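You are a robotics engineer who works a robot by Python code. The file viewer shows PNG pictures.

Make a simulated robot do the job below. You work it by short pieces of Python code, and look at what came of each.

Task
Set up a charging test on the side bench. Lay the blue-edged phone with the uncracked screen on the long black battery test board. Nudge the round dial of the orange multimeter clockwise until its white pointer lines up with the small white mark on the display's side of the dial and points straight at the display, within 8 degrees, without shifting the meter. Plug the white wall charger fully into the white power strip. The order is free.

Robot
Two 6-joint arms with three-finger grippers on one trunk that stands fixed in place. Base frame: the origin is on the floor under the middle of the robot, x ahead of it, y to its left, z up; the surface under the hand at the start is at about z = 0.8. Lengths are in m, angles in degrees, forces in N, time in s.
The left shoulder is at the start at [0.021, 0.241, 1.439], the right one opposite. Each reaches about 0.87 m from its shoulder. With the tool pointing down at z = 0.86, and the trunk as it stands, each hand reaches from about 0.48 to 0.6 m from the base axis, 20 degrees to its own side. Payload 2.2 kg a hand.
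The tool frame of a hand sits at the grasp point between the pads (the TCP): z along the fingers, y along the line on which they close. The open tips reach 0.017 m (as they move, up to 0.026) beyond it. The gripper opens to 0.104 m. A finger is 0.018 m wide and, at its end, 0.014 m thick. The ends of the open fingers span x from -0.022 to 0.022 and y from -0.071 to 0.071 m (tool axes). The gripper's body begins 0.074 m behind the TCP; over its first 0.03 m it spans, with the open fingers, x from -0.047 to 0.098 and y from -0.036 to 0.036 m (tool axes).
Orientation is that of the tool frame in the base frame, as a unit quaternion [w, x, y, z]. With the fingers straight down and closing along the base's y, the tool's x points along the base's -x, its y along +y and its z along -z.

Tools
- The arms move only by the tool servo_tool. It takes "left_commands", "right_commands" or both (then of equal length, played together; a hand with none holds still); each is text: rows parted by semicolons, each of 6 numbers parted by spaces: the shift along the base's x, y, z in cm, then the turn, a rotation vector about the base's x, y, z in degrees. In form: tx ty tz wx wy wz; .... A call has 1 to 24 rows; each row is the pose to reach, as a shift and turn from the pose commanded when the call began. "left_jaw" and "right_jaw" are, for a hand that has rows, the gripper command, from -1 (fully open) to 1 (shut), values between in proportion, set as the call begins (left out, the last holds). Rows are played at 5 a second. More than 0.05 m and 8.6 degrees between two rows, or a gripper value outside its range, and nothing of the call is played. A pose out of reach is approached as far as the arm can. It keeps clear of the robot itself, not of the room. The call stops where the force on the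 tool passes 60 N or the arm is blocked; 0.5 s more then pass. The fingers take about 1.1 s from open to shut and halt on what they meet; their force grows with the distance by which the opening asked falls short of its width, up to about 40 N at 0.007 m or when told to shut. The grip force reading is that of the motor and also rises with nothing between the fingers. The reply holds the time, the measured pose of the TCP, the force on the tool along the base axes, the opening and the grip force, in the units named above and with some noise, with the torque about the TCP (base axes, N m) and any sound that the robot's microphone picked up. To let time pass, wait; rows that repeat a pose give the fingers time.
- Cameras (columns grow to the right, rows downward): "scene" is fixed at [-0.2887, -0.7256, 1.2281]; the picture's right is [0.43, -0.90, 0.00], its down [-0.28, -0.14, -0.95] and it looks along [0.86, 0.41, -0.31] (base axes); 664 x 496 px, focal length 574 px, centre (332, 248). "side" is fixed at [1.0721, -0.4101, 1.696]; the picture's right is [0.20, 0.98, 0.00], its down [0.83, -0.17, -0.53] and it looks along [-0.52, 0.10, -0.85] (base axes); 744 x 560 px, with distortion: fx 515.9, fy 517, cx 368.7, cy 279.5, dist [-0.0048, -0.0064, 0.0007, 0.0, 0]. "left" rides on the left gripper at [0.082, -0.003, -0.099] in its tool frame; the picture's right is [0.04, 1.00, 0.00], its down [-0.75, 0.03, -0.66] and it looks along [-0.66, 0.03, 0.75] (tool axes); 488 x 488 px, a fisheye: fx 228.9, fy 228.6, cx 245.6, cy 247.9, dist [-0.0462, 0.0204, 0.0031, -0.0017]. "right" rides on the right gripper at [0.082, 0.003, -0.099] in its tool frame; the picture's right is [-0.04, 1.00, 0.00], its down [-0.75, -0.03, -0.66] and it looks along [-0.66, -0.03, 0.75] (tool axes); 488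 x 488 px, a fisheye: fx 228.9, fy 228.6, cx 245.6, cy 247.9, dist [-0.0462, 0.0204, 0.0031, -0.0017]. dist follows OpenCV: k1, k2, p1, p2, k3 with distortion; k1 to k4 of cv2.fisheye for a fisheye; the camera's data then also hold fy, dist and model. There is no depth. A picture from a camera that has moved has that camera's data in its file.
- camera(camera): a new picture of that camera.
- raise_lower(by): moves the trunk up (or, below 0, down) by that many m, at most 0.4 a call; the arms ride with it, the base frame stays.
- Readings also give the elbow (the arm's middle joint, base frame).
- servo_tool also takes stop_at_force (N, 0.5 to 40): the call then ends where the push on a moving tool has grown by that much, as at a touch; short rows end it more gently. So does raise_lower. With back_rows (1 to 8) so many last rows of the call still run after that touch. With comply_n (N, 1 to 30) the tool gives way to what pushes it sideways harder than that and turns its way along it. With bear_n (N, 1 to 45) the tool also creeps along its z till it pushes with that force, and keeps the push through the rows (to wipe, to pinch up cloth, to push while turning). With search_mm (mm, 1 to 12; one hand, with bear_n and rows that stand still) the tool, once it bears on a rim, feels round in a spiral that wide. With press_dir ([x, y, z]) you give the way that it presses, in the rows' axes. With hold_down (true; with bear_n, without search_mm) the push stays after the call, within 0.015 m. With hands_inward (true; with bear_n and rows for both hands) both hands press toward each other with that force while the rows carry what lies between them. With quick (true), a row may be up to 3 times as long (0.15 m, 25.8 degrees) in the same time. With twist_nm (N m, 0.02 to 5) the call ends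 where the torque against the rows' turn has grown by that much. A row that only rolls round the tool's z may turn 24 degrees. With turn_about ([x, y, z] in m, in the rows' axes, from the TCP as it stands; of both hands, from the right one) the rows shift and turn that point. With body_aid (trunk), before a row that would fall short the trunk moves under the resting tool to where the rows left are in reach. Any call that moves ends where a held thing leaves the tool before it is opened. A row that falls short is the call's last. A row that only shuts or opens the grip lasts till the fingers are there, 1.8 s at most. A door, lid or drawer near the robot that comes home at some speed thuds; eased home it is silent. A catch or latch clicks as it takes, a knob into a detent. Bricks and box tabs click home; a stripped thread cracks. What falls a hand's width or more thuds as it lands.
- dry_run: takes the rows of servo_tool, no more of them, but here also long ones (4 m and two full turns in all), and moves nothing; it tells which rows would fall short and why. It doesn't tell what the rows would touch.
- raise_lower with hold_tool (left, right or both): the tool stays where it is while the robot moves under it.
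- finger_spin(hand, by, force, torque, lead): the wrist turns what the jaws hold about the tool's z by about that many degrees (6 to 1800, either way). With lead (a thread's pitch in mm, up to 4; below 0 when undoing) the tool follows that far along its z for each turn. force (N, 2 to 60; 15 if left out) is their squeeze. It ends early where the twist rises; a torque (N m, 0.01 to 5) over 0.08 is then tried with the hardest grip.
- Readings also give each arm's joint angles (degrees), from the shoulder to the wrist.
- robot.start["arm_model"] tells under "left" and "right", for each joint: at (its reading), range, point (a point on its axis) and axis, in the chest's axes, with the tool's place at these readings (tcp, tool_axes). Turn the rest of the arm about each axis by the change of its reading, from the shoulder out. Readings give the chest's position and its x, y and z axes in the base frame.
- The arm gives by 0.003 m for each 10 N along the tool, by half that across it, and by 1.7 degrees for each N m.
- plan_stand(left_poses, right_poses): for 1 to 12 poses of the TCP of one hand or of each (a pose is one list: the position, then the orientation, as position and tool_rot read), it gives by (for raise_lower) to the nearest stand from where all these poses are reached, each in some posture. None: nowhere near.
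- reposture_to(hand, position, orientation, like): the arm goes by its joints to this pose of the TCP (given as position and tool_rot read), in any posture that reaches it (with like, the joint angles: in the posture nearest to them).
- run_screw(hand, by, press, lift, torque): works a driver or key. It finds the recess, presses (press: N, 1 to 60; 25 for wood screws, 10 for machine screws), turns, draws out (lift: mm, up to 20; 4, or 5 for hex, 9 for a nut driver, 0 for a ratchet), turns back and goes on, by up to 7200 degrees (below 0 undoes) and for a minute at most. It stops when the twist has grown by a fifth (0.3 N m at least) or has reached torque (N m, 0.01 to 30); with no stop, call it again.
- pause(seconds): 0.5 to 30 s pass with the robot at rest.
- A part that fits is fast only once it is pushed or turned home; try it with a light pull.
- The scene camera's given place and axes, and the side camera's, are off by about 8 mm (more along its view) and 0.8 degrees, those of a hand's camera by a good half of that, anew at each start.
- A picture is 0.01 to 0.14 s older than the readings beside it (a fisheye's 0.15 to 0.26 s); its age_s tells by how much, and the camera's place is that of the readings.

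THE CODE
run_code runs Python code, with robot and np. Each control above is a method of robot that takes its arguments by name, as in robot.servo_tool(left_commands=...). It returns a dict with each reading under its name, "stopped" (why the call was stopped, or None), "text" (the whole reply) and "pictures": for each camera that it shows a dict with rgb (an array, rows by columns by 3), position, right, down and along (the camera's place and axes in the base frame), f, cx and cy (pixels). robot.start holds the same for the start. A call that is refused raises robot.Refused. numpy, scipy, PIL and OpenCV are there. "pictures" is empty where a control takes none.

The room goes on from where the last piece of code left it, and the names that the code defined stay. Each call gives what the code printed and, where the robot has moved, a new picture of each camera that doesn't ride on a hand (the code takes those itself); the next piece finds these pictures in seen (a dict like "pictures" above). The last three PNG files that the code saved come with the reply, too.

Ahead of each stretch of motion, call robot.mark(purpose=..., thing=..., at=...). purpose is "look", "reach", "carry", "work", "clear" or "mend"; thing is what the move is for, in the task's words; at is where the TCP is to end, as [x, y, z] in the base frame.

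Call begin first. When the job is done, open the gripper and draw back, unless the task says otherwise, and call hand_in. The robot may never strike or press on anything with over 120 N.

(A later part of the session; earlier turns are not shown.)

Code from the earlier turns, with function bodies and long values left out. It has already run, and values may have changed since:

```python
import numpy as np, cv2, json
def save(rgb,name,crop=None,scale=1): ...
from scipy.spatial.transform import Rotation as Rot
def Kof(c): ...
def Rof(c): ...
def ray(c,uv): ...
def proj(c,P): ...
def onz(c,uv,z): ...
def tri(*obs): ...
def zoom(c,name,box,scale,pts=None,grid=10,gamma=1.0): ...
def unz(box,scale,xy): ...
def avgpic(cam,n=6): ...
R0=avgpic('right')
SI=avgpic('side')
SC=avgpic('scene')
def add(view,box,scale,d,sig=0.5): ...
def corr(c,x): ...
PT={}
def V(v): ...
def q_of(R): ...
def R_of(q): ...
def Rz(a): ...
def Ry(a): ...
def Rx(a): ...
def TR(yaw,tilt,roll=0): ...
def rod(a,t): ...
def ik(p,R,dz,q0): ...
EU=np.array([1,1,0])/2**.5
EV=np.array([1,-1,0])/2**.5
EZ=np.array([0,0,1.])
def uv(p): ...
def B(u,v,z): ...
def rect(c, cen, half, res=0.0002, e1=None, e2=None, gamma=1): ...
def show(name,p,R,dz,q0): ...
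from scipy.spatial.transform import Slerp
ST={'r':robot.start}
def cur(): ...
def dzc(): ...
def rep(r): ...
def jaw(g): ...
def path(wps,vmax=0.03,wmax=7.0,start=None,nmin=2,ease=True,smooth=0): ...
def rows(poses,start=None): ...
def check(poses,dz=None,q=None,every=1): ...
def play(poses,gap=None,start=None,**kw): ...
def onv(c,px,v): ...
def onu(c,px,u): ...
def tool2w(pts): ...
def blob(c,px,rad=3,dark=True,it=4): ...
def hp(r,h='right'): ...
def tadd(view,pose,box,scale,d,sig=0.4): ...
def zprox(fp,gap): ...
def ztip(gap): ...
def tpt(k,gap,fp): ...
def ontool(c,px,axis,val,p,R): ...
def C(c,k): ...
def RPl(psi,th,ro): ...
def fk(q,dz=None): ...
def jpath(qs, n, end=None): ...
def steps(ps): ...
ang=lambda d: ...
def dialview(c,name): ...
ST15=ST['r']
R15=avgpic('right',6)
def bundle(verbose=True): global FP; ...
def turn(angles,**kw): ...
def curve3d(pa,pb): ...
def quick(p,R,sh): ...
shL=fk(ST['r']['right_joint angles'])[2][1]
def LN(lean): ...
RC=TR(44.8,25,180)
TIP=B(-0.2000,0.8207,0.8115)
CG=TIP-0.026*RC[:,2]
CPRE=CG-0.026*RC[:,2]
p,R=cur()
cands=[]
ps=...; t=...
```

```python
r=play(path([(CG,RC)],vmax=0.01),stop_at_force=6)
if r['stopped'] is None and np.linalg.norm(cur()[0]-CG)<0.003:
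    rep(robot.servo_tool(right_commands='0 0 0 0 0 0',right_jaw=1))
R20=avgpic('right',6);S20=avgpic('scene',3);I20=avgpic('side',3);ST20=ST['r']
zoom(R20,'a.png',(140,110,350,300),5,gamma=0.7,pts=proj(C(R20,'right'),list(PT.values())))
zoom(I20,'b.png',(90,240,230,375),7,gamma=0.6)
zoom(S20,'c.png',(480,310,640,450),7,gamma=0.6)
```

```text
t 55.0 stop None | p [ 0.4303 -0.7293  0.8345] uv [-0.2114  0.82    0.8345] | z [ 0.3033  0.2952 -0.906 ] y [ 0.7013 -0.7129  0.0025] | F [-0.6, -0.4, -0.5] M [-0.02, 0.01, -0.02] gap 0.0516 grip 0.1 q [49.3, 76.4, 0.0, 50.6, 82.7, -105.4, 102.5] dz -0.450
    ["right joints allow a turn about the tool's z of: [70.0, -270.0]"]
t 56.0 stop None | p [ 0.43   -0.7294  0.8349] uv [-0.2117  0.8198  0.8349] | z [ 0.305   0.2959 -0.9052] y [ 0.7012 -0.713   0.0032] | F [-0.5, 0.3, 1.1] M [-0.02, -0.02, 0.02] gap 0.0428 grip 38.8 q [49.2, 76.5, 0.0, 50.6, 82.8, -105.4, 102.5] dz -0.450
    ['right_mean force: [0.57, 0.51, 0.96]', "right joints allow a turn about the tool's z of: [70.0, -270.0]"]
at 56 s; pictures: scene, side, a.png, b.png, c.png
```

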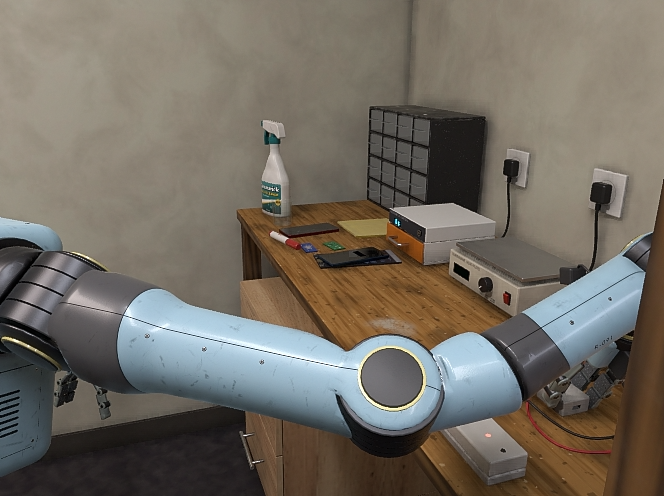

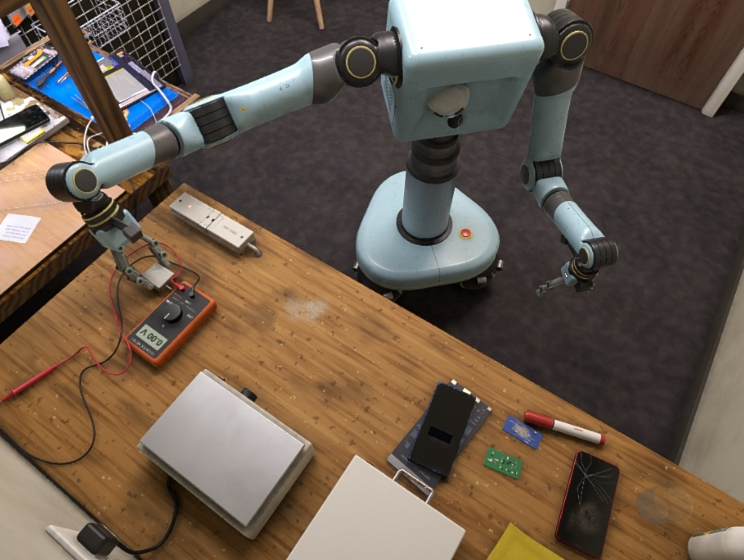

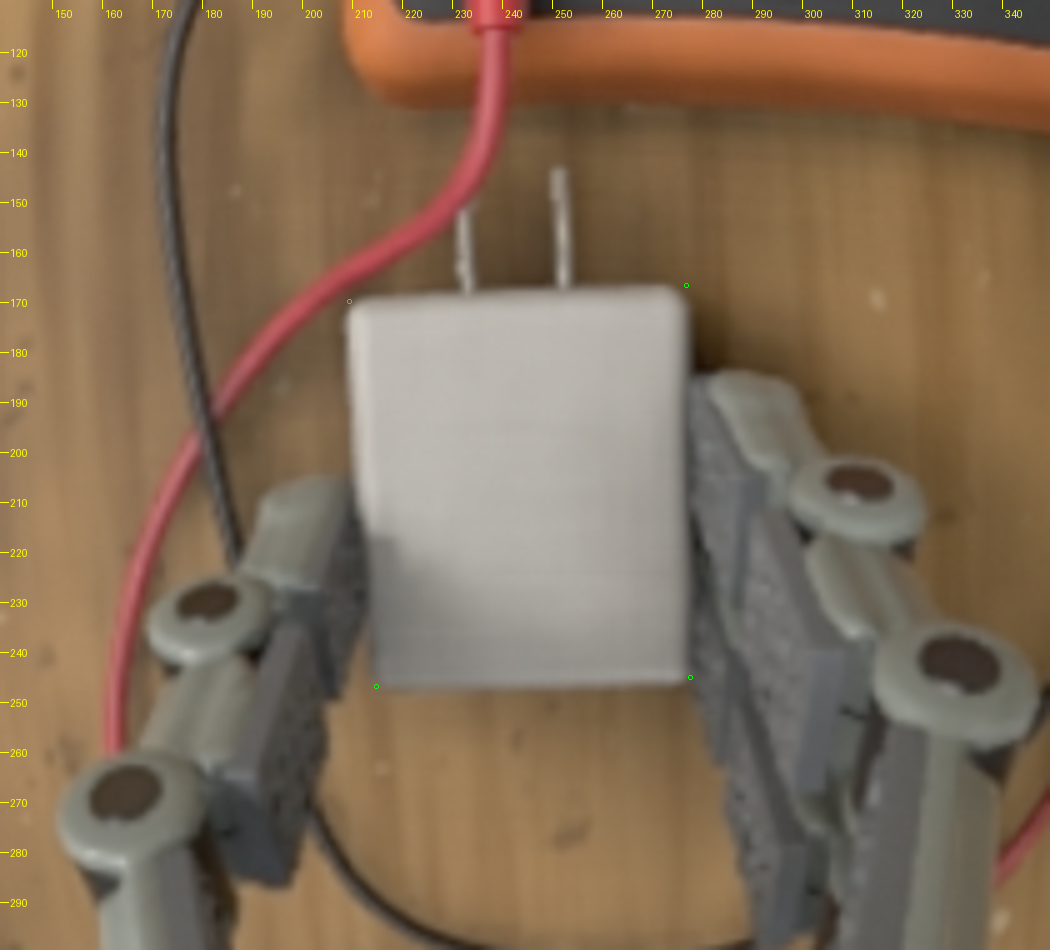

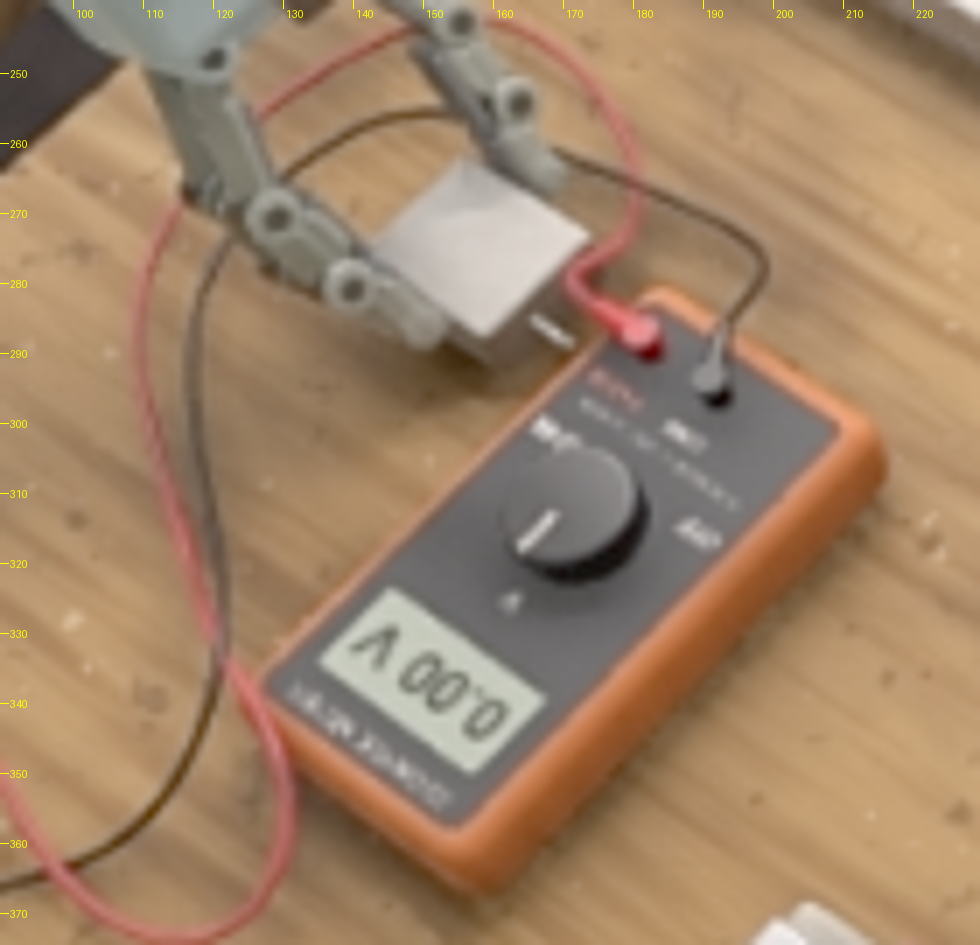

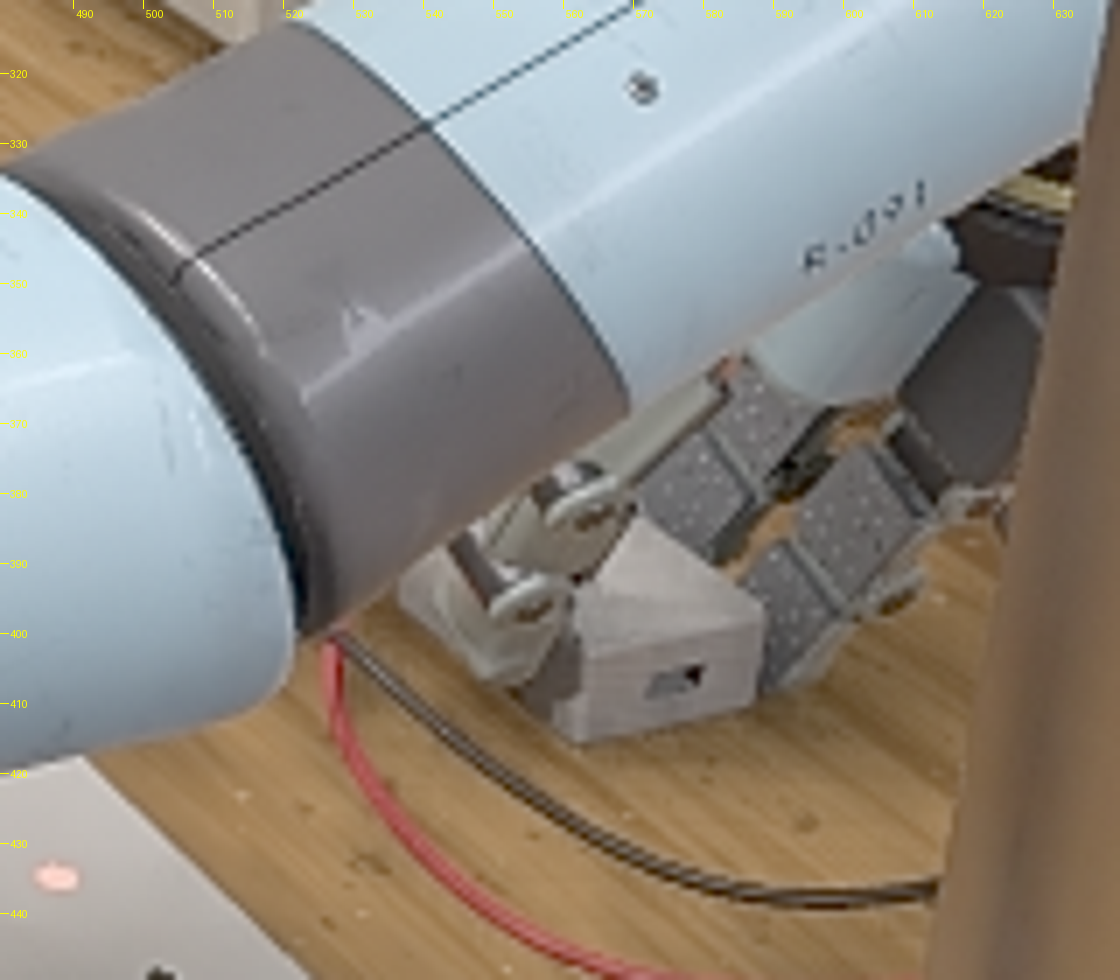

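```python
r20=C(R20,'right');p,R=cur()
pr=[onz(r20,unz((140,110),5,x),0.8142) for x in [(468,290),(462,210),(564,287),(557,166)]];print([uv(x) for x in pr])
co=[onz(r20,unz((140,110),5,x),0.821) for x in [(346,298),(688,285),(690,682),(376,688)]];print([uv(x) for x in co])
ax=(co[0]+co[1]-co[2]-co[3]);print('body heading',ang(ax),'prong',ang(pr[3]-pr[2]))
ax=Rz(44.5)[:,0]
tipw=(pr[0]+pr[2])/2;tipw=tipw+ax*((pr[3]-tipw)@ax);tipw[2]=0.811
PTIP=R.T@(tipw-p);PAX=R.T@ax;PUP=R.T@EZ;print(PTIP,PAX,PUP)
VIA=B(-0.222,0.845,0.880);RV=LN(16)@TR(-130,-10)
ps=path([(p+[0,0,0.009]-0.014*EU+0.008*EV,LN(0.5)@TR(-135,-23.5)),(p+[0,0,0.028]-0.015*EU+0.016*EV,LN(5)@TR(-134,-19)),(VIA,RV)],vmax=0.012,wmax=5,smooth=0.5)
q=check(ps);print(robot.dry_run(right_commands=rows(ps))['text'])
print([uv(a+b@PTIP) for a,b in ps])
for dz in (-0.35,-0.25,-0.15,-0.12): q=show('via',VIA,RV,dz,q)
SL=(PT['slot1']+PT['slot2'])/2
# prongs down, charger's former top toward the robot
Mt=np.stack([PAX,PUP,np.cross(PAX,PUP)],1);Mw=np.stack([-EZ,-EV,np.cross(-EZ,-EV)],1);RI=Mw@Mt.T
HOV=SL+[0,0,0.012]-RI@PTIP;print(uv(HOV),RI[:,2])
ps3=path([(B(-0.195,0.72,0.935),Slerp([0,1],Rot.from_matrix([RV,RI]))(0.6).as_matrix()),(HOV+[0,0,0.012],RI),(HOV,RI)],vmax=0.025,wmax=7,start=(VIA,RV),smooth=1)
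check(ps3,dz=-0.13,q=q);print(np.round([(a+b@PTIP)[2] for a,b in ps3],3),np.round([(a+b@[0.109,0,-0.117])[2] for a,b in ps3],3))
```

```text
[array([-0.17  ,  0.8142,  0.8142]), array([-0.159 ,  0.8139,  0.8142]), array([-0.1703,  0.8268,  0.8142]), array([-0.1535,  0.8267,  0.8142])]
[array([-0.1705,  0.7991,  0.821 ]), array([-0.1709,  0.8424,  0.821 ]), array([-0.2229,  0.8414,  0.821 ]), array([-0.2221,  0.7997,  0.821 ])]
body heading 44.76153436467481 prong 45.58859131271811
[0.0426 0.0003 0.0464] [0.9052 0.0004 0.4249] [ 0.4249  0.0032 -0.9052]
0 [-0.2153  0.8219  0.8372] [  53.   75.    0.   49.   78. -107.  101.] e 0.0 elb [ 0.16 -0.57  0.94] wr [ 0.37 -0.8   1.03] d 0.626
1 [-0.2223  0.8259  0.8419] [  59.   73.    0.   46.   72. -110.   98.] e 0.0 elb [ 0.17 -0.57  0.94] wr [ 0.37 -0.8   1.04] d 0.632
2 [-0.2261  0.8307  0.8507] [  62.   73.    0.   46.   67. -111.   97.] e 0.0 elb [ 0.18 -0.57  0.94] wr [ 0.37 -0.8   1.05] d 0.631
3 [-0.2265  0.8351  0.8611] [  62.   73.    0.   49.   65. -110.   97.] e 0.0 elb [ 0.18 -0.57  0.94] wr [ 0.37 -0.79  1.06] d 0.627
4 [-0.2254  0.8384  0.8678] [  58.   75.    0.   54.   67. -107.   98.] e 0.0 elb [ 0.16 -0.57  0.94] wr [ 0.37 -0.78  1.07] d 0.616
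5 [-0.2238  0.8414  0.8733] [  53.   77.    0.   59.   69. -104.  100.] e 0.0 elb [ 0.15 -0.57  0.95] wr [ 0.37 -0.76  1.08] d 0.605
6 [-0.2226  0.8438  0.8778] [  48.   80.    0.   63.   71. -100.  101.] e 0.0 elb [ 0.14 -0.58  0.95] wr [ 0.38 -0.75  1.08] d 0.596
7 [-0.222  0.845  0.88 ] [ 46.  81.   0.  64.  72. -98. 102.] e 0.0 elb [ 0.13 -0.58  0.96] wr [ 0.38 -0.74  1.08] d 0.591
every row is in reach
[array([-0.1572,  0.8226,  0.8129]), array([-0.1645,  0.8265,  0.8167]), array([-0.1693,  0.8317,  0.8236]), array([-0.1709,  0.837 ,  0.8315]), array([-0.1714,  0.8415,  0.8354]), array([-0.1717,  0.846 ,  0.8383]), array([-0.172 ,  0.8497,  0.8408]), array([-0.1722,  0.8516,  0.8421])]
via dz -0.35 [ 39.  65.   0.  55.  55. -92.  96.] err 0.0 elbow [ 0.134 -0.554  0.998] wrist [ 0.376 -0.742  1.082] d 0.614
via dz -0.25 [ 30.  62.   0.  50.  58. -80.  94.] err 0.0 elbow [ 0.128 -0.543  1.063] wrist [ 0.376 -0.742  1.082] d 0.623
via dz -0.15 [ 33.  54.   0.  35.  53. -69.  85.] err 0.0 elbow [ 0.156 -0.518  1.136] wrist [ 0.376 -0.742  1.082] d 0.648
via dz -0.12 [ 39.  51.   0.  24.  50. -64.  78.] err 0.0 elbow [ 0.179 -0.508  1.169] wrist [ 0.376 -0.742  1.082] d 0.658
[-0.2007  0.6369  0.9018] [ 0.642  -0.6382 -0.4249]
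0 [-0.2208  0.8394  0.8825] [ 29.  53.   0.  37.  53. -66.  85.] e 0.0 elb [ 0.15 -0.52  1.14] wr [ 0.37 -0.73  1.08] d 0.645
1 [-0.2184  0.8282  0.8874] [ 20.  55.   0.  50.  54. -66.  90.] e 0.0 elb [ 0.12 -0.52  1.14] wr [ 0.37 -0.71  1.09] d 0.625
2 [-0.2154  0.8142  0.8935] [ 11.  58.   0.  61.  53. -64.  94.] e 0.0 elb [ 0.08 -0.53  1.14] wr [ 0.36 -0.69  1.09] d 0.600
3 [-0.2123  0.8003  0.8997] [  3.  61.   0.  70.  51. -62.  98.] e 0.0 elb [ 0.06 -0.54  1.14] wr [ 0.35 -0.66  1.09] d 0.576
4 [-0.2093  0.7863  0.9058] [ -4.  64.   0.  78.  48. -60. 102.] e 0.0 elb [ 0.04 -0.55  1.16] wr [ 0.34 -0.64  1.1 ] d 0.552
5 [-0.2063  0.7723  0.912 ] [-10.  67.   0.  85.  43. -58. 107.] e 0.0 elb [ 0.03 -0.56  1.17] wr [ 0.33 -0.61  1.1 ] d 0.528
6 [-0.2033  0.7583  0.9181] [-17.  71.   0.  91.  38. -56. 112.] e 0.0 elb [ 0.02 -0.57  1.19] wr [ 0.32 -0.59  1.09] d 0.505
7 [-0.2003  0.7443  0.9243] [-23.  75.   0.  97.  33. -55. 119.] e 0.0 elb [ 0.01 -0.57  1.22] wr [ 0.31 -0.57  1.09] d 0.484
8 [-0.1974  0.7304  0.9301] [-31.  81.   0. 102.  26. -54. 127.] e 0.0 elb [ 0.02 -0.58  1.25] wr [ 0.29 -0.54  1.09] d 0.463
9 [-0.1959  0.7164  0.9324] [-41.  90.   0. 106.  18. -53. 139.] e 0.3 elb [ 0.04 -0.58  1.29] wr [ 0.28 -0.53  1.08] d 0.446
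10 [-0.1962  0.7024  0.9305] [-45.  90.   0. 109.  10. -57. 141.] e 0.9 elb [ 0.04 -0.58  1.29] wr [ 0.26 -0.51  1.07] d 0.432
11 [-0.1971  0.6885  0.927 ] [-47.  87.   0. 112.   2. -60. 139.] e 0.0 elb [ 0.03 -0.58  1.28] wr [ 0.24 -0.5   1.06] d 0.422
12 [-0.1981  0.6745  0.9234] [-46.  81.   0. 113.  -6. -62. 131.] e 0.0 elb [ 0.   -0.58  1.25] wr [ 0.22 -0.48  1.04] d 0.414
13 [-0.199   0.6606  0.9198] [-46.  75.   0. 115. -14. -64. 126.] e 0.0 elb [-0.02 -0.57  1.23] wr [ 0.2  -0.47  1.03] d 0.408
14 [-0.2     0.6473  0.9153] [-47.  70.   0. 115. -23. -63. 120.] e 0.0 elb [-0.05 -0.56  1.21] wr [ 0.19 -0.46  1.01] d 0.406
15 [-0.2006  0.6378  0.91  ] [-47.  65.   0. 115. -29. -62. 116.] e 0.0 elb [-0.06 -0.55  1.19] wr [ 0.17 -0.46  1.  ] d 0.407
16 [-0.2007  0.6369  0.9018] [-45.  62.   0. 114. -31. -60. 113.] e 0.0 elb [-0.07 -0.54  1.17] wr [ 0.17 -0.46  0.99] d 0.413
[0.843 0.846 0.849 0.852 0.855 0.859 0.863 0.867 0.872 0.873 0.87  0.866 0.863 0.86  0.856 0.852 0.843] [1.006 1.003 0.998 0.993 0.987 0.98  0.973 0.966 0.958 0.947 0.932 0.916 0.901 0.887 0.873 0.861 0.853]
at 56 s; pictures: scene, side
```

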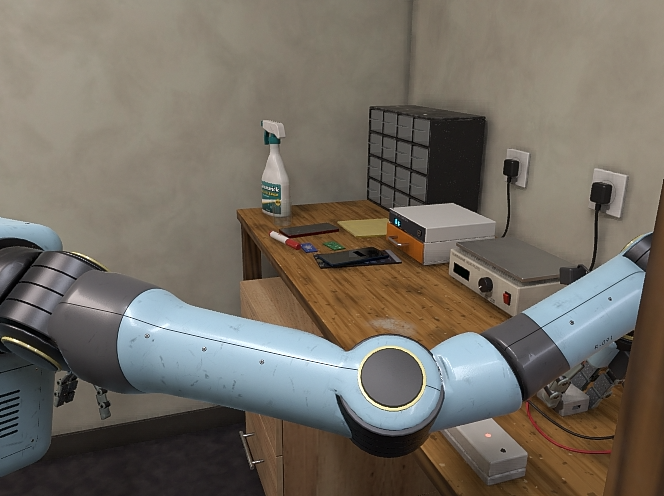

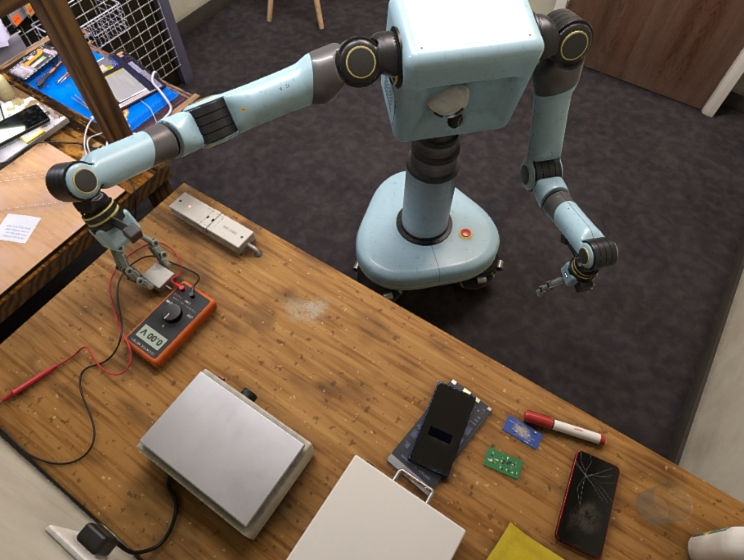

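```python
VIA=B(-0.217,0.845,0.886)
ps=path([(p+[0,0,0.009]-0.014*EU+0.008*EV,LN(0.5)@TR(-135,-23.5)),(p+[0,0,0.028]-0.014*EU+0.016*EV,LN(5)@TR(-134,-19)),(VIA,RV)],vmax=0.012,wmax=5,smooth=0.5)
robot.mark(purpose='carry',thing='white wall charger',at=HOV.tolist())
t=robot.dry_run(right_commands=rows(ps))['text'];print(t)
if t.startswith('every'):
    r=play(ps)
    if r['stopped'] is None: rep(robot.raise_lower(by=0.33,hold_tool='right'))
print(ST['r']['chest position'],ST['r']['chest axes'])
R21=avgpic('right',4)
zoom(R21,'a.png',(140,110,350,300),5,gamma=0.7)
p,R=cur()
ps3=path([(B(-0.165,0.725,0.922),Slerp([0,1],Rot.from_matrix([R,RI]))(0.6).as_matrix()),(HOV+[0,0,0.008]+0.004*EU,RI),(HOV,RI)],vmax=0.025,wmax=7,smooth=2.5)
check(ps3);print(np.round([(a+b@PTIP)[2] for a,b in ps3],3));print(robot.dry_run(right_commands=rows(ps3+[(HOV-[0,0,0.035],RI)]))['text'])
```

```text
every row is in reach
t 57.9 stop None | p [ 0.4442 -0.7514  0.8864] uv [-0.2172  0.8454  0.8864] | z [ 0.303  -0.06   -0.9511] y [ 0.7397 -0.6145  0.2744] | F [0.5, -0.3, 0.1] M [-0.04, 0.01, 0.03] gap 0.0428 grip 38.3 q [49.0, 79.7, 0.0, 64.9, 69.8, -100.4, 102.1] dz -0.450
    ["right joints allow a turn about the tool's z of: [70.0, -270.0]"]
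t 63.5 stop None | p [ 0.4436 -0.7529  0.8852] uv [-0.2187  0.8461  0.8852] | z [ 0.3005 -0.0591 -0.952 ] y [ 0.7404 -0.6147  0.2719] | F [-0.1, 1.4, -0.3] M [-0.01, 0.06, -0.01] gap 0.0428 grip 38.9 q [36.1, 51.6, 0.0, 29.0, 51.2, -65.6, 81.4] dz -0.120
[0.0043, -0.0012, 1.3196] [[0.9998, 0.0, -0.0174], [0.0, 1.0, 0.0002], [0.0174, -0.0002, 0.9998]]
0 [-0.2163  0.8407  0.8868] [ 30.  52.   0.  37.  52. -66.  85.] e 0.0 elb [ 0.15 -0.51  1.15] wr [ 0.38 -0.73  1.09] d 0.645
1 [-0.2116  0.8299  0.8901] [ 21.  54.   0.  49.  52. -66.  90.] e 0.0 elb [ 0.12 -0.52  1.14] wr [ 0.37 -0.71  1.09] d 0.626
2 [-0.2056  0.8165  0.8942] [ 13.  56.   0.  60.  51. -64.  94.] e 0.0 elb [ 0.09 -0.53  1.14] wr [ 0.37 -0.68  1.09] d 0.602
3 [-0.1996  0.8031  0.8983] [  7.  58.   0.  69.  48. -63.  98.] e 0.0 elb [ 0.07 -0.53  1.14] wr [ 0.36 -0.65  1.09] d 0.579
4 [-0.1937  0.7897  0.9023] [  1.  59.   0.  76.  43. -62. 101.] e 0.0 elb [ 0.05 -0.54  1.14] wr [ 0.36 -0.63  1.09] d 0.557
5 [-0.1877  0.7762  0.9064] [ -4.  61.   0.  83.  38. -61. 104.] e 0.0 elb [ 0.04 -0.54  1.15] wr [ 0.35 -0.6   1.09] d 0.535
6 [-0.1818  0.7628  0.9105] [ -8.  62.   0.  89.  33. -61. 106.] e 0.0 elb [ 0.03 -0.54  1.15] wr [ 0.34 -0.58  1.09] d 0.514
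7 [-0.177   0.7492  0.9139] [-12.  62.   0.  94.  27. -61. 108.] e 0.0 elb [ 0.02 -0.55  1.16] wr [ 0.33 -0.55  1.08] d 0.494
8 [-0.1742  0.7355  0.9163] [-16.  63.   0.  99.  20. -61. 109.] e 0.0 elb [ 0.01 -0.55  1.16] wr [ 0.31 -0.53  1.08] d 0.476
9 [-0.1732  0.7215  0.9177] [-20.  64.   0. 103.  14. -62. 111.] e 0.0 elb [-0.   -0.55  1.17] wr [ 0.3  -0.51  1.07] d 0.460
10 [-0.1742  0.7073  0.918 ] [-24.  64.   0. 106.   7. -62. 112.] e 0.0 elb [-0.01 -0.55  1.17] wr [ 0.28 -0.5   1.06] d 0.446
11 [-0.1771  0.6929  0.9173] [-29.  64.   0. 109.  -0. -62. 112.] e 0.0 elb [-0.02 -0.55  1.17] wr [ 0.26 -0.48  1.05] d 0.434
12 [-0.1818  0.6783  0.9155] [-33.  64.   0. 111.  -8. -62. 113.] e 0.0 elb [-0.04 -0.55  1.18] wr [ 0.24 -0.47  1.04] d 0.425
13 [-0.1873  0.6642  0.9127] [-37.  63.   0. 112. -16. -61. 113.] e 0.0 elb [-0.05 -0.55  1.18] wr [ 0.22 -0.47  1.02] d 0.419
14 [-0.1926  0.6497  0.9105] [-41.  62.   0. 113. -24. -61. 112.] e 0.0 elb [-0.06 -0.54  1.18] wr [ 0.19 -0.46  1.01] d 0.415
15 [-0.1971  0.6387  0.9079] [-43.  60.   0. 113. -31. -60. 112.] e 0.0 elb [-0.07 -0.54  1.18] wr [ 0.18 -0.46  1.  ] d 0.415
16 [-0.2007  0.6369  0.9018] [-43.  59.   0. 112. -32. -59. 112.] e 0.0 elb [-0.08 -0.54  1.17] wr [ 0.17 -0.46  0.99] d 0.419
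[0.847 0.848 0.849 0.85  0.852 0.854 0.855 0.857 0.858 0.858 0.858 0.857 0.855 0.853 0.851 0.85  0.843]
every row is in reach
at 63 s; pictures: scene, side, a.png
```

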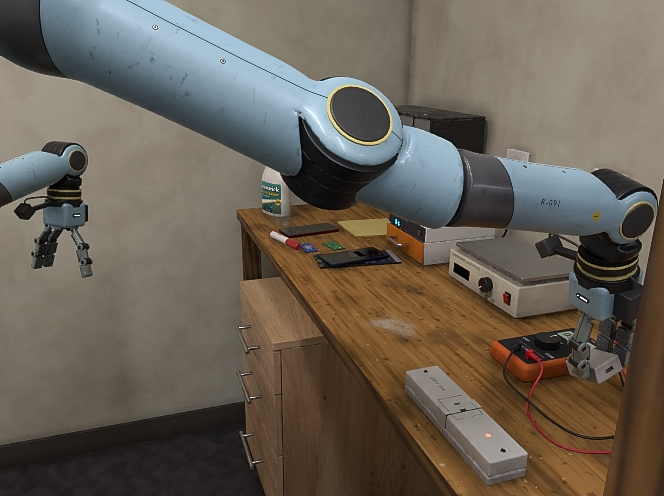

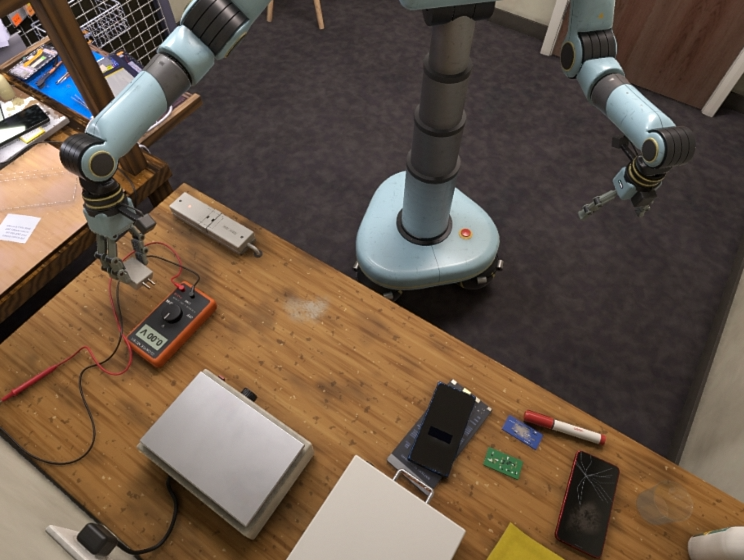

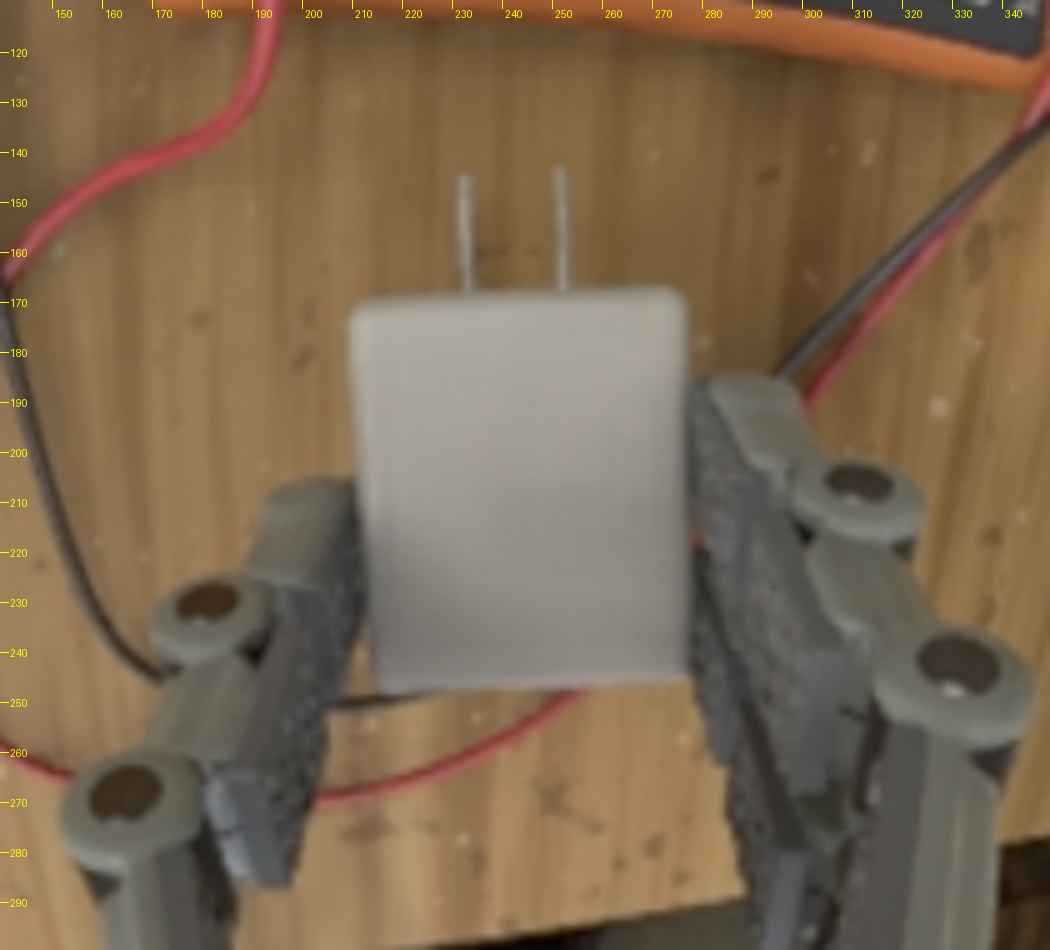

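```python
sl=Slerp([0,1],Rot.from_matrix([R,RI]))
ps3=path([(p+[0,0,0.016]-0.02*EV+0.006*EU,sl(0.1).as_matrix()),(B(-0.165,0.725,0.93),sl(0.6).as_matrix()),(HOV+[0,0,0.008]+0.003*EU,RI),(HOV-[0,0,0.003],RI)],vmax=0.025,wmax=7,smooth=2.0)
t=robot.dry_run(right_commands=rows(ps3))['text'];print(t,steps(ps3),np.round([(a+b@PTIP)[2] for a,b in ps3],3))
def look(n=6):
    global RL,SLp,IL
    RL=avgpic('right',n);SLp=avgpic('scene',n);IL=avgpic('side',n)
    p,R=cur();w=np.cross(PAX,PUP)
    pts=[p+R@(PTIP+s*0.00635*w) for s in(-1,1)]+[PT['slot1'],PT['slot2']]
    print('tip-slot',uv(p+R@PTIP)-uv(SL),'axis',uv(R@PAX),'face',uv(R@PUP))
    return pts
if t.startswith('every'):
    robot.mark(purpose='carry',thing='white wall charger',at=HOV.tolist())
    play(ps3);rep(robot.pause(seconds=0.5))
    pts=look()
    zoom(RL,'a.png',(185,100,305,200),9,gamma=0.8,pts=proj(C(RL,'right'),pts))
    zoom(SLp,'b.png',(410,335,510,435),10,gamma=0.8,pts=proj(V('SC'),pts))
    zoom(IL,'c.png',(165,170,245,250),12,gamma=0.8,pts=proj(V('SI'),pts))
```

```text
every row is in reach (np.float64(0.016102232589828215), np.float64(6.710933719173165)) [0.85  0.855 0.857 0.86  0.861 0.863 0.864 0.866 0.867 0.866 0.865 0.862 0.859 0.855 0.852 0.848 0.84 ]
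t 67.2 stop None | p [ 0.3081 -0.5916  0.9006] uv [-0.2005  0.6362  0.9006] | z [ 0.6451 -0.6329 -0.4282] y [0.7006 0.7135 0.0009] | F [-1.1, -0.8, 0.1] M [-0.01, -0.01, -0.02] gap 0.0428 grip 38.6 q [-43.9, 59.1, 0.0, 112.4, -32.4, -58.4, 112.2] dz -0.120
    ["right joints allow a turn about the tool's z of: [60.0, -280.0]"]
t 67.7 stop None | p [ 0.3097 -0.5905  0.9011] uv [-0.1986  0.6365  0.9011] | z [ 0.6434 -0.6354 -0.4271] y [0.7029 0.7113 0.0007] | F [0.4, 0.2, -0.2] M [0.07, -0.02, 0.02] gap 0.0428 grip 37.5 q [-43.8, 59.0, 0.0, 112.3, -32.3, -58.2, 112.1] dz -0.120
    ['right_mean force: [-0.02, -0.08, -0.96]']
tip-slot [ 0.0022 -0.0005  0.0113] axis [ 0.0011 -0.0024 -1.    ] face [-0.0027 -1.      0.0024]
at 68 s; pictures: scene, side, a.png, b.png, c.png
```

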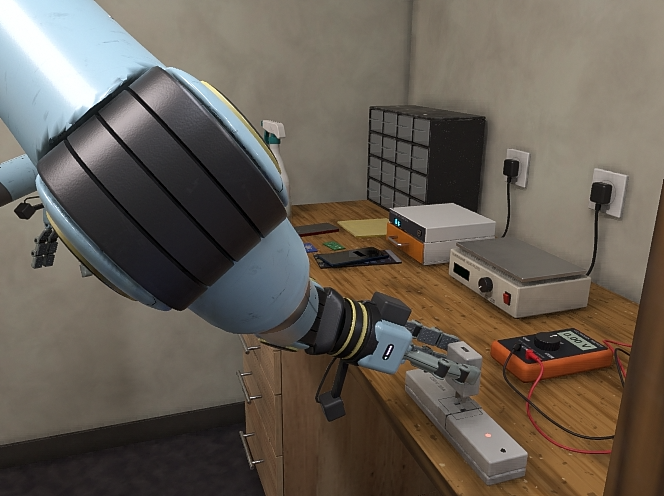

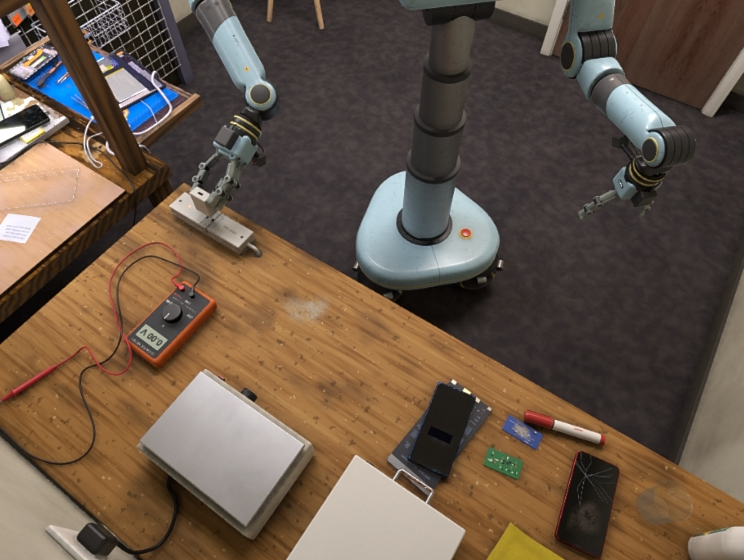

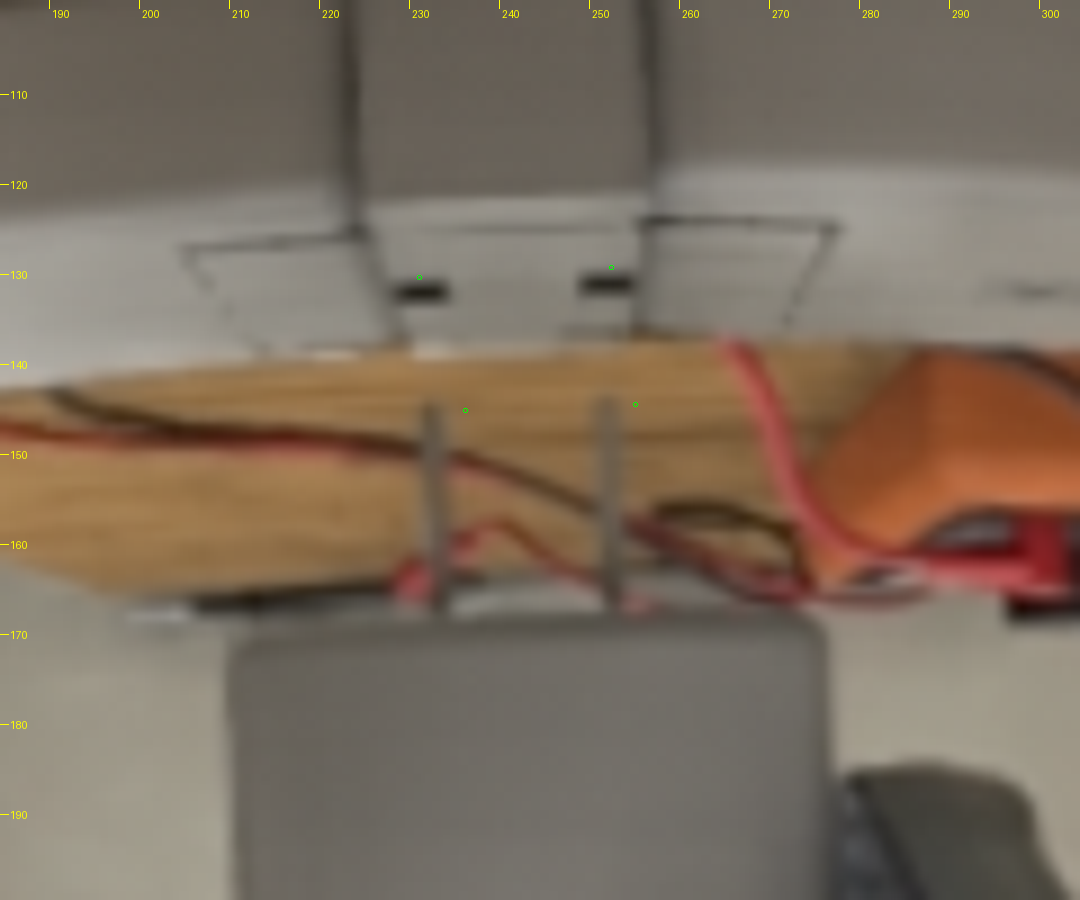

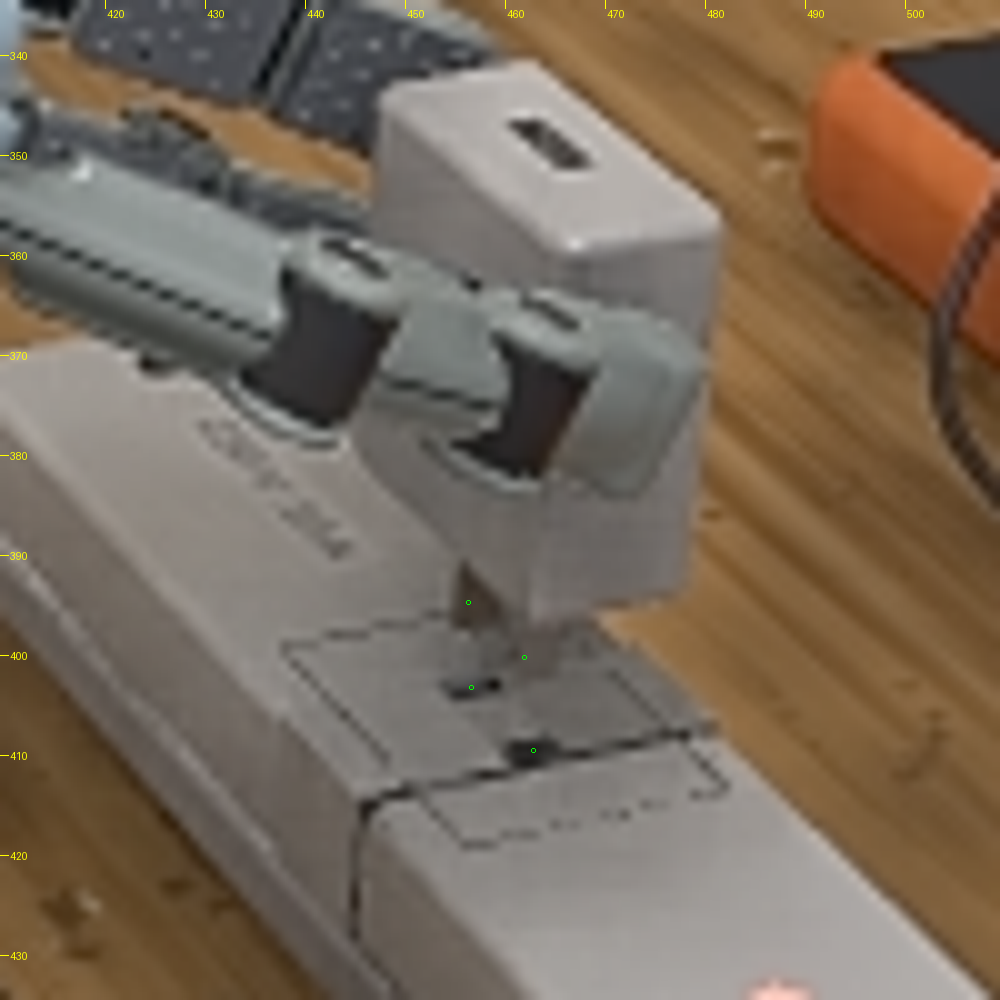

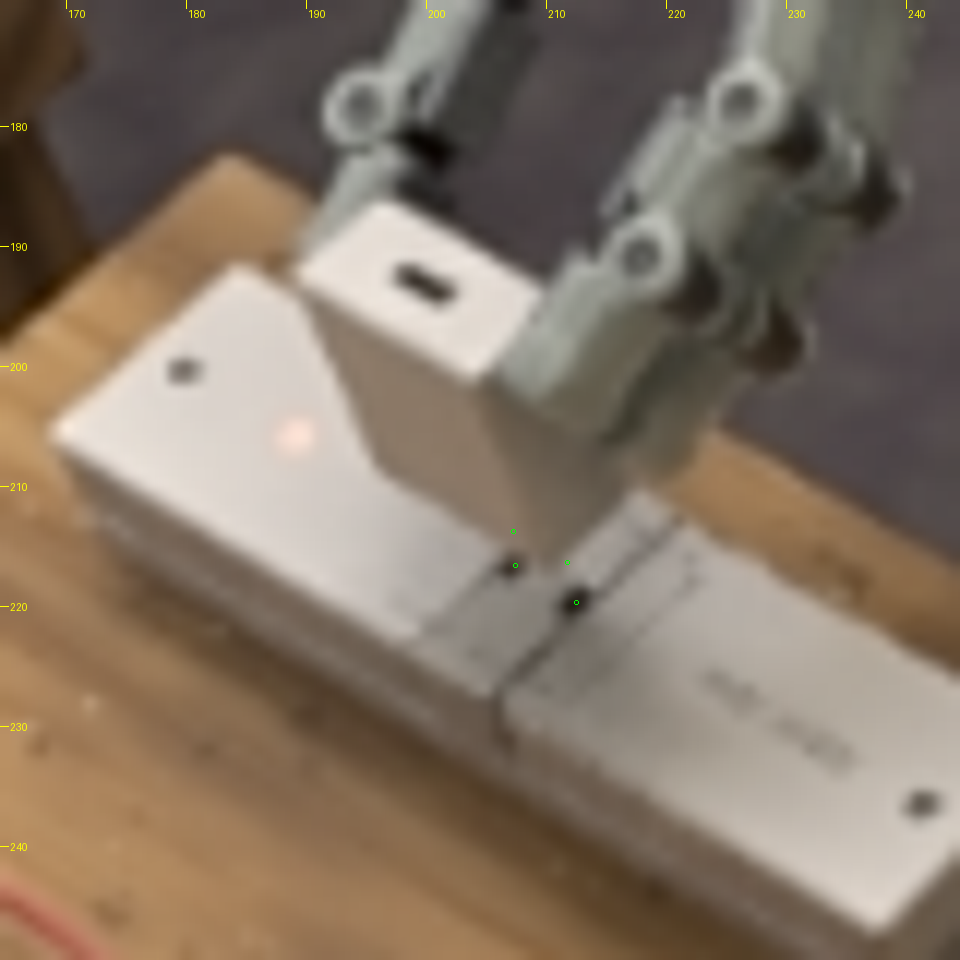

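```python
p0,R0_,_=hp(robot.start);CT=R0_.T@(R0['position']-p0);CRt=R0_.T@Rof(R0)
p1_,R1_,_=hp(ST15);print(CT,R1_.T@(R15['position']-p1_));CT=R1_.T@(R15['position']-p1_);CRt=R1_.T@Rof(R15)
def toolfrom(c):
    R=Rof(c)@np.linalg.inv(CRt);U,_,Vt=np.linalg.svd(R);R=U@Vt;return c['position']-R@CT,R
print(uv(toolfrom(RL)[0]))
RL2=avgpic('right',6);pt,Rt=toolfrom(RL2);print(uv(pt))
rl,sc,si=C(RL2,'right'),V('SC'),V('SI')
usb,e=tri((sc,unz((410,335),10,(548,143))),(si,unz((165,170),12,(424,283))))
s1=tri((sc,blob(SC,proj(sc,PT['slot1'])[0],2.5)),(si,blob(SI,proj(si,PT['slot1'])[0],2)))[0];s2=tri((sc,blob(SC,proj(sc,PT['slot2'])[0],3.5)),(si,blob(SI,proj(si,PT['slot2'])[0],2)))[0]
print('usb',uv(usb),e,'slots',uv(s1),uv(s2),'scr mid',uv((PT['scr1']+PT['scr2'])/2))
print('model usb',uv(pt+Rt@(PTIP-0.069*PAX)),'model tip',uv(pt+Rt@PTIP))
print('top corners',[uv(tri((sc,unz((410,335),10,a)),(si,unz((165,170),12,b)))[0]) for a,b in [((567,252),(383,198)),((723,220),(293,270)),((531,60),(474,383))]])
uc=uv(pt+Rt@PTIP)[0]
print('far prong',[uv(onu(sc,unz((410,335),10,x),uc+0.00635)) for x in [(451,628),(490,626),(458,565)]],'near prong',[uv(onu(sc,unz((410,335),10,x),uc-0.00635)) for x in [(507,684),(552,677)]])
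print('side face',[uv(onu(sc,unz((410,335),10,x),uc-0.021)) for x in [(723,225),(688,588),(567,252),(532,618)]])
print('hand slots',[uv(onv(rl,unz((185,100),9,x),0.6608)) for x in [(422,293),(607,285)]],'prong tips',[uv(onv(rl,unz((185,100),9,x),0.657)) for x in [(431,402),(607,396)]])
zoom(SLp,'b.png',(440,380,485,420),20,gamma=1.2)
zoom(RL2,'a.png',(215,115,275,175),16,gamma=0.8)
```

```text
[ 0.0813  0.0033 -0.0984] [ 0.0815  0.0027 -0.0988]
[-0.1999  0.6368  0.9001]
[-0.1999  0.6368  0.9001]
usb [-0.2003  0.6602  0.9106] [0.3, 0.3] slots [-0.208   0.6605  0.8314] [-0.1932  0.6608  0.8312] scr mid [-0.2001  0.6607  0.8319]
model usb [-0.1994  0.6608  0.9108] model tip [-0.1993  0.6605  0.8418]
top corners [array([-0.2209,  0.6496,  0.9089]), array([-0.2215,  0.6701,  0.9097]), array([-0.1793,  0.671 ,  0.9094])]
far prong [array([-0.1929,  0.6573,  0.8405]), array([-0.1929,  0.6628,  0.8397]), array([-0.1929,  0.6575,  0.8494])] near prong [array([-0.2056,  0.6574,  0.8404]), array([-0.2056,  0.6637,  0.8401])]
side face [array([-0.2203,  0.6711,  0.9082]), array([-0.2203,  0.6714,  0.8598]), array([-0.2203,  0.6502,  0.9084]), array([-0.2203,  0.65  ,  0.86  ])]
hand slots [array([-0.2074,  0.6608,  0.8329]), array([-0.1935,  0.6608,  0.8329])] prong tips [array([-0.2068,  0.657 ,  0.8425]), array([-0.1939,  0.657 ,  0.8426])]
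at 68 s; pictures: b.png, a.png
```

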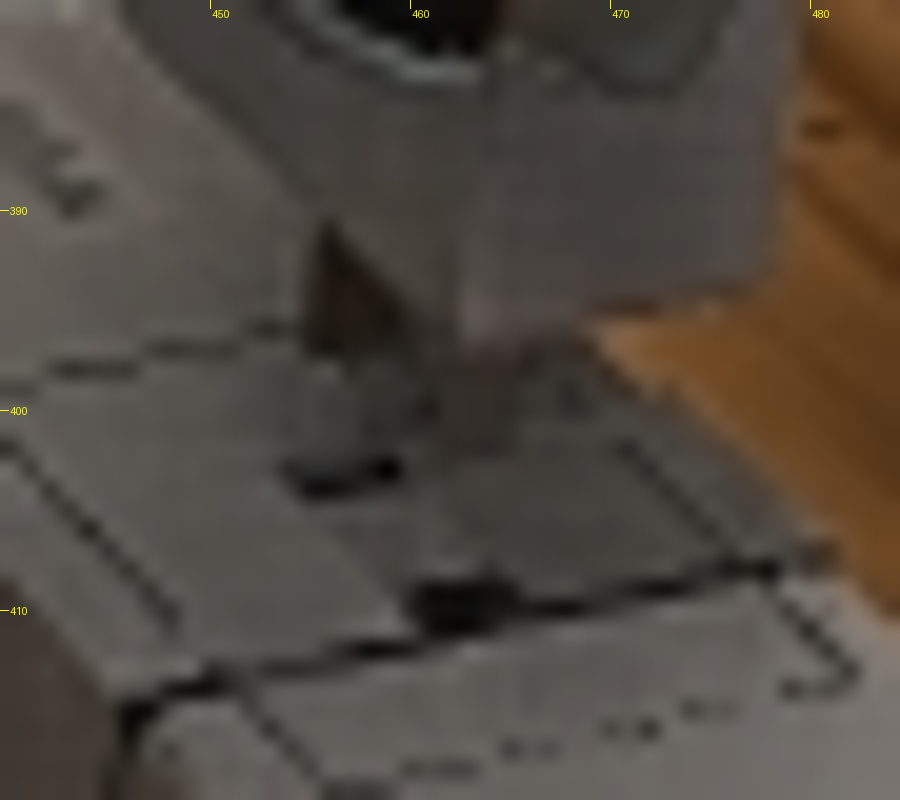

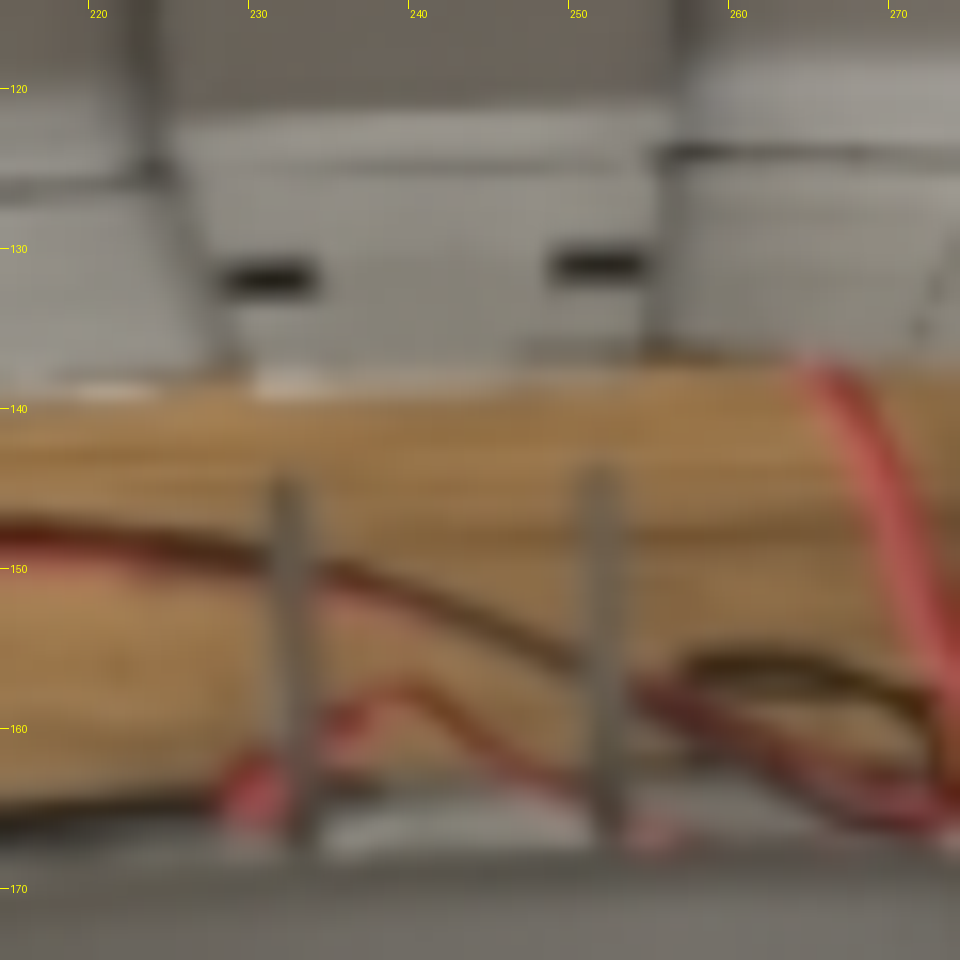

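```python
SEAT=pt-[0,0,0.026]
robot.mark(purpose='work',thing='white wall charger',at=SEAT.tolist())
dv=0.03*EV
r=rep(robot.servo_tool(right_commands='; '.join('%.3f %.3f %.3f 0 0 0'%(dv[0],dv[1],-z) for z in (0.2,0.45,0.65,0.8,0.95,1.1,1.25,1.4)),stop_at_force=6))
pts=look(4);print(uv(toolfrom(RL)[0]))
zoom(RL,'a.png',(185,110,305,210),9,gamma=0.8)
zoom(SLp,'b.png',(410,335,510,435),10,gamma=0.8)
```

```text
t 69.8 stop None | p [ 0.3093 -0.5895  0.8866] uv [-0.1981  0.6355  0.8866] | z [ 0.6451 -0.6387 -0.4195] y [ 0.7024  0.7118 -0.0036] | F [-0.7, -1.7, 2.1] M [-0.11, 0.02, -0.05] gap 0.0428 grip 38.6 q [-40.8, 53.5, 0.0, 109.4, -35.3, -55.2, 108.8] dz -0.120
    ["right joints allow a turn about the tool's z of: [60.0, -280.0]"]
tip-slot [ 0.0024 -0.001  -0.003 ] axis [-0.0032  0.006  -1.    ] face [-0.0035 -1.     -0.006 ]
[-0.1978  0.6359  0.886 ]
at 70 s; pictures: scene, side, a.png, b.png
```

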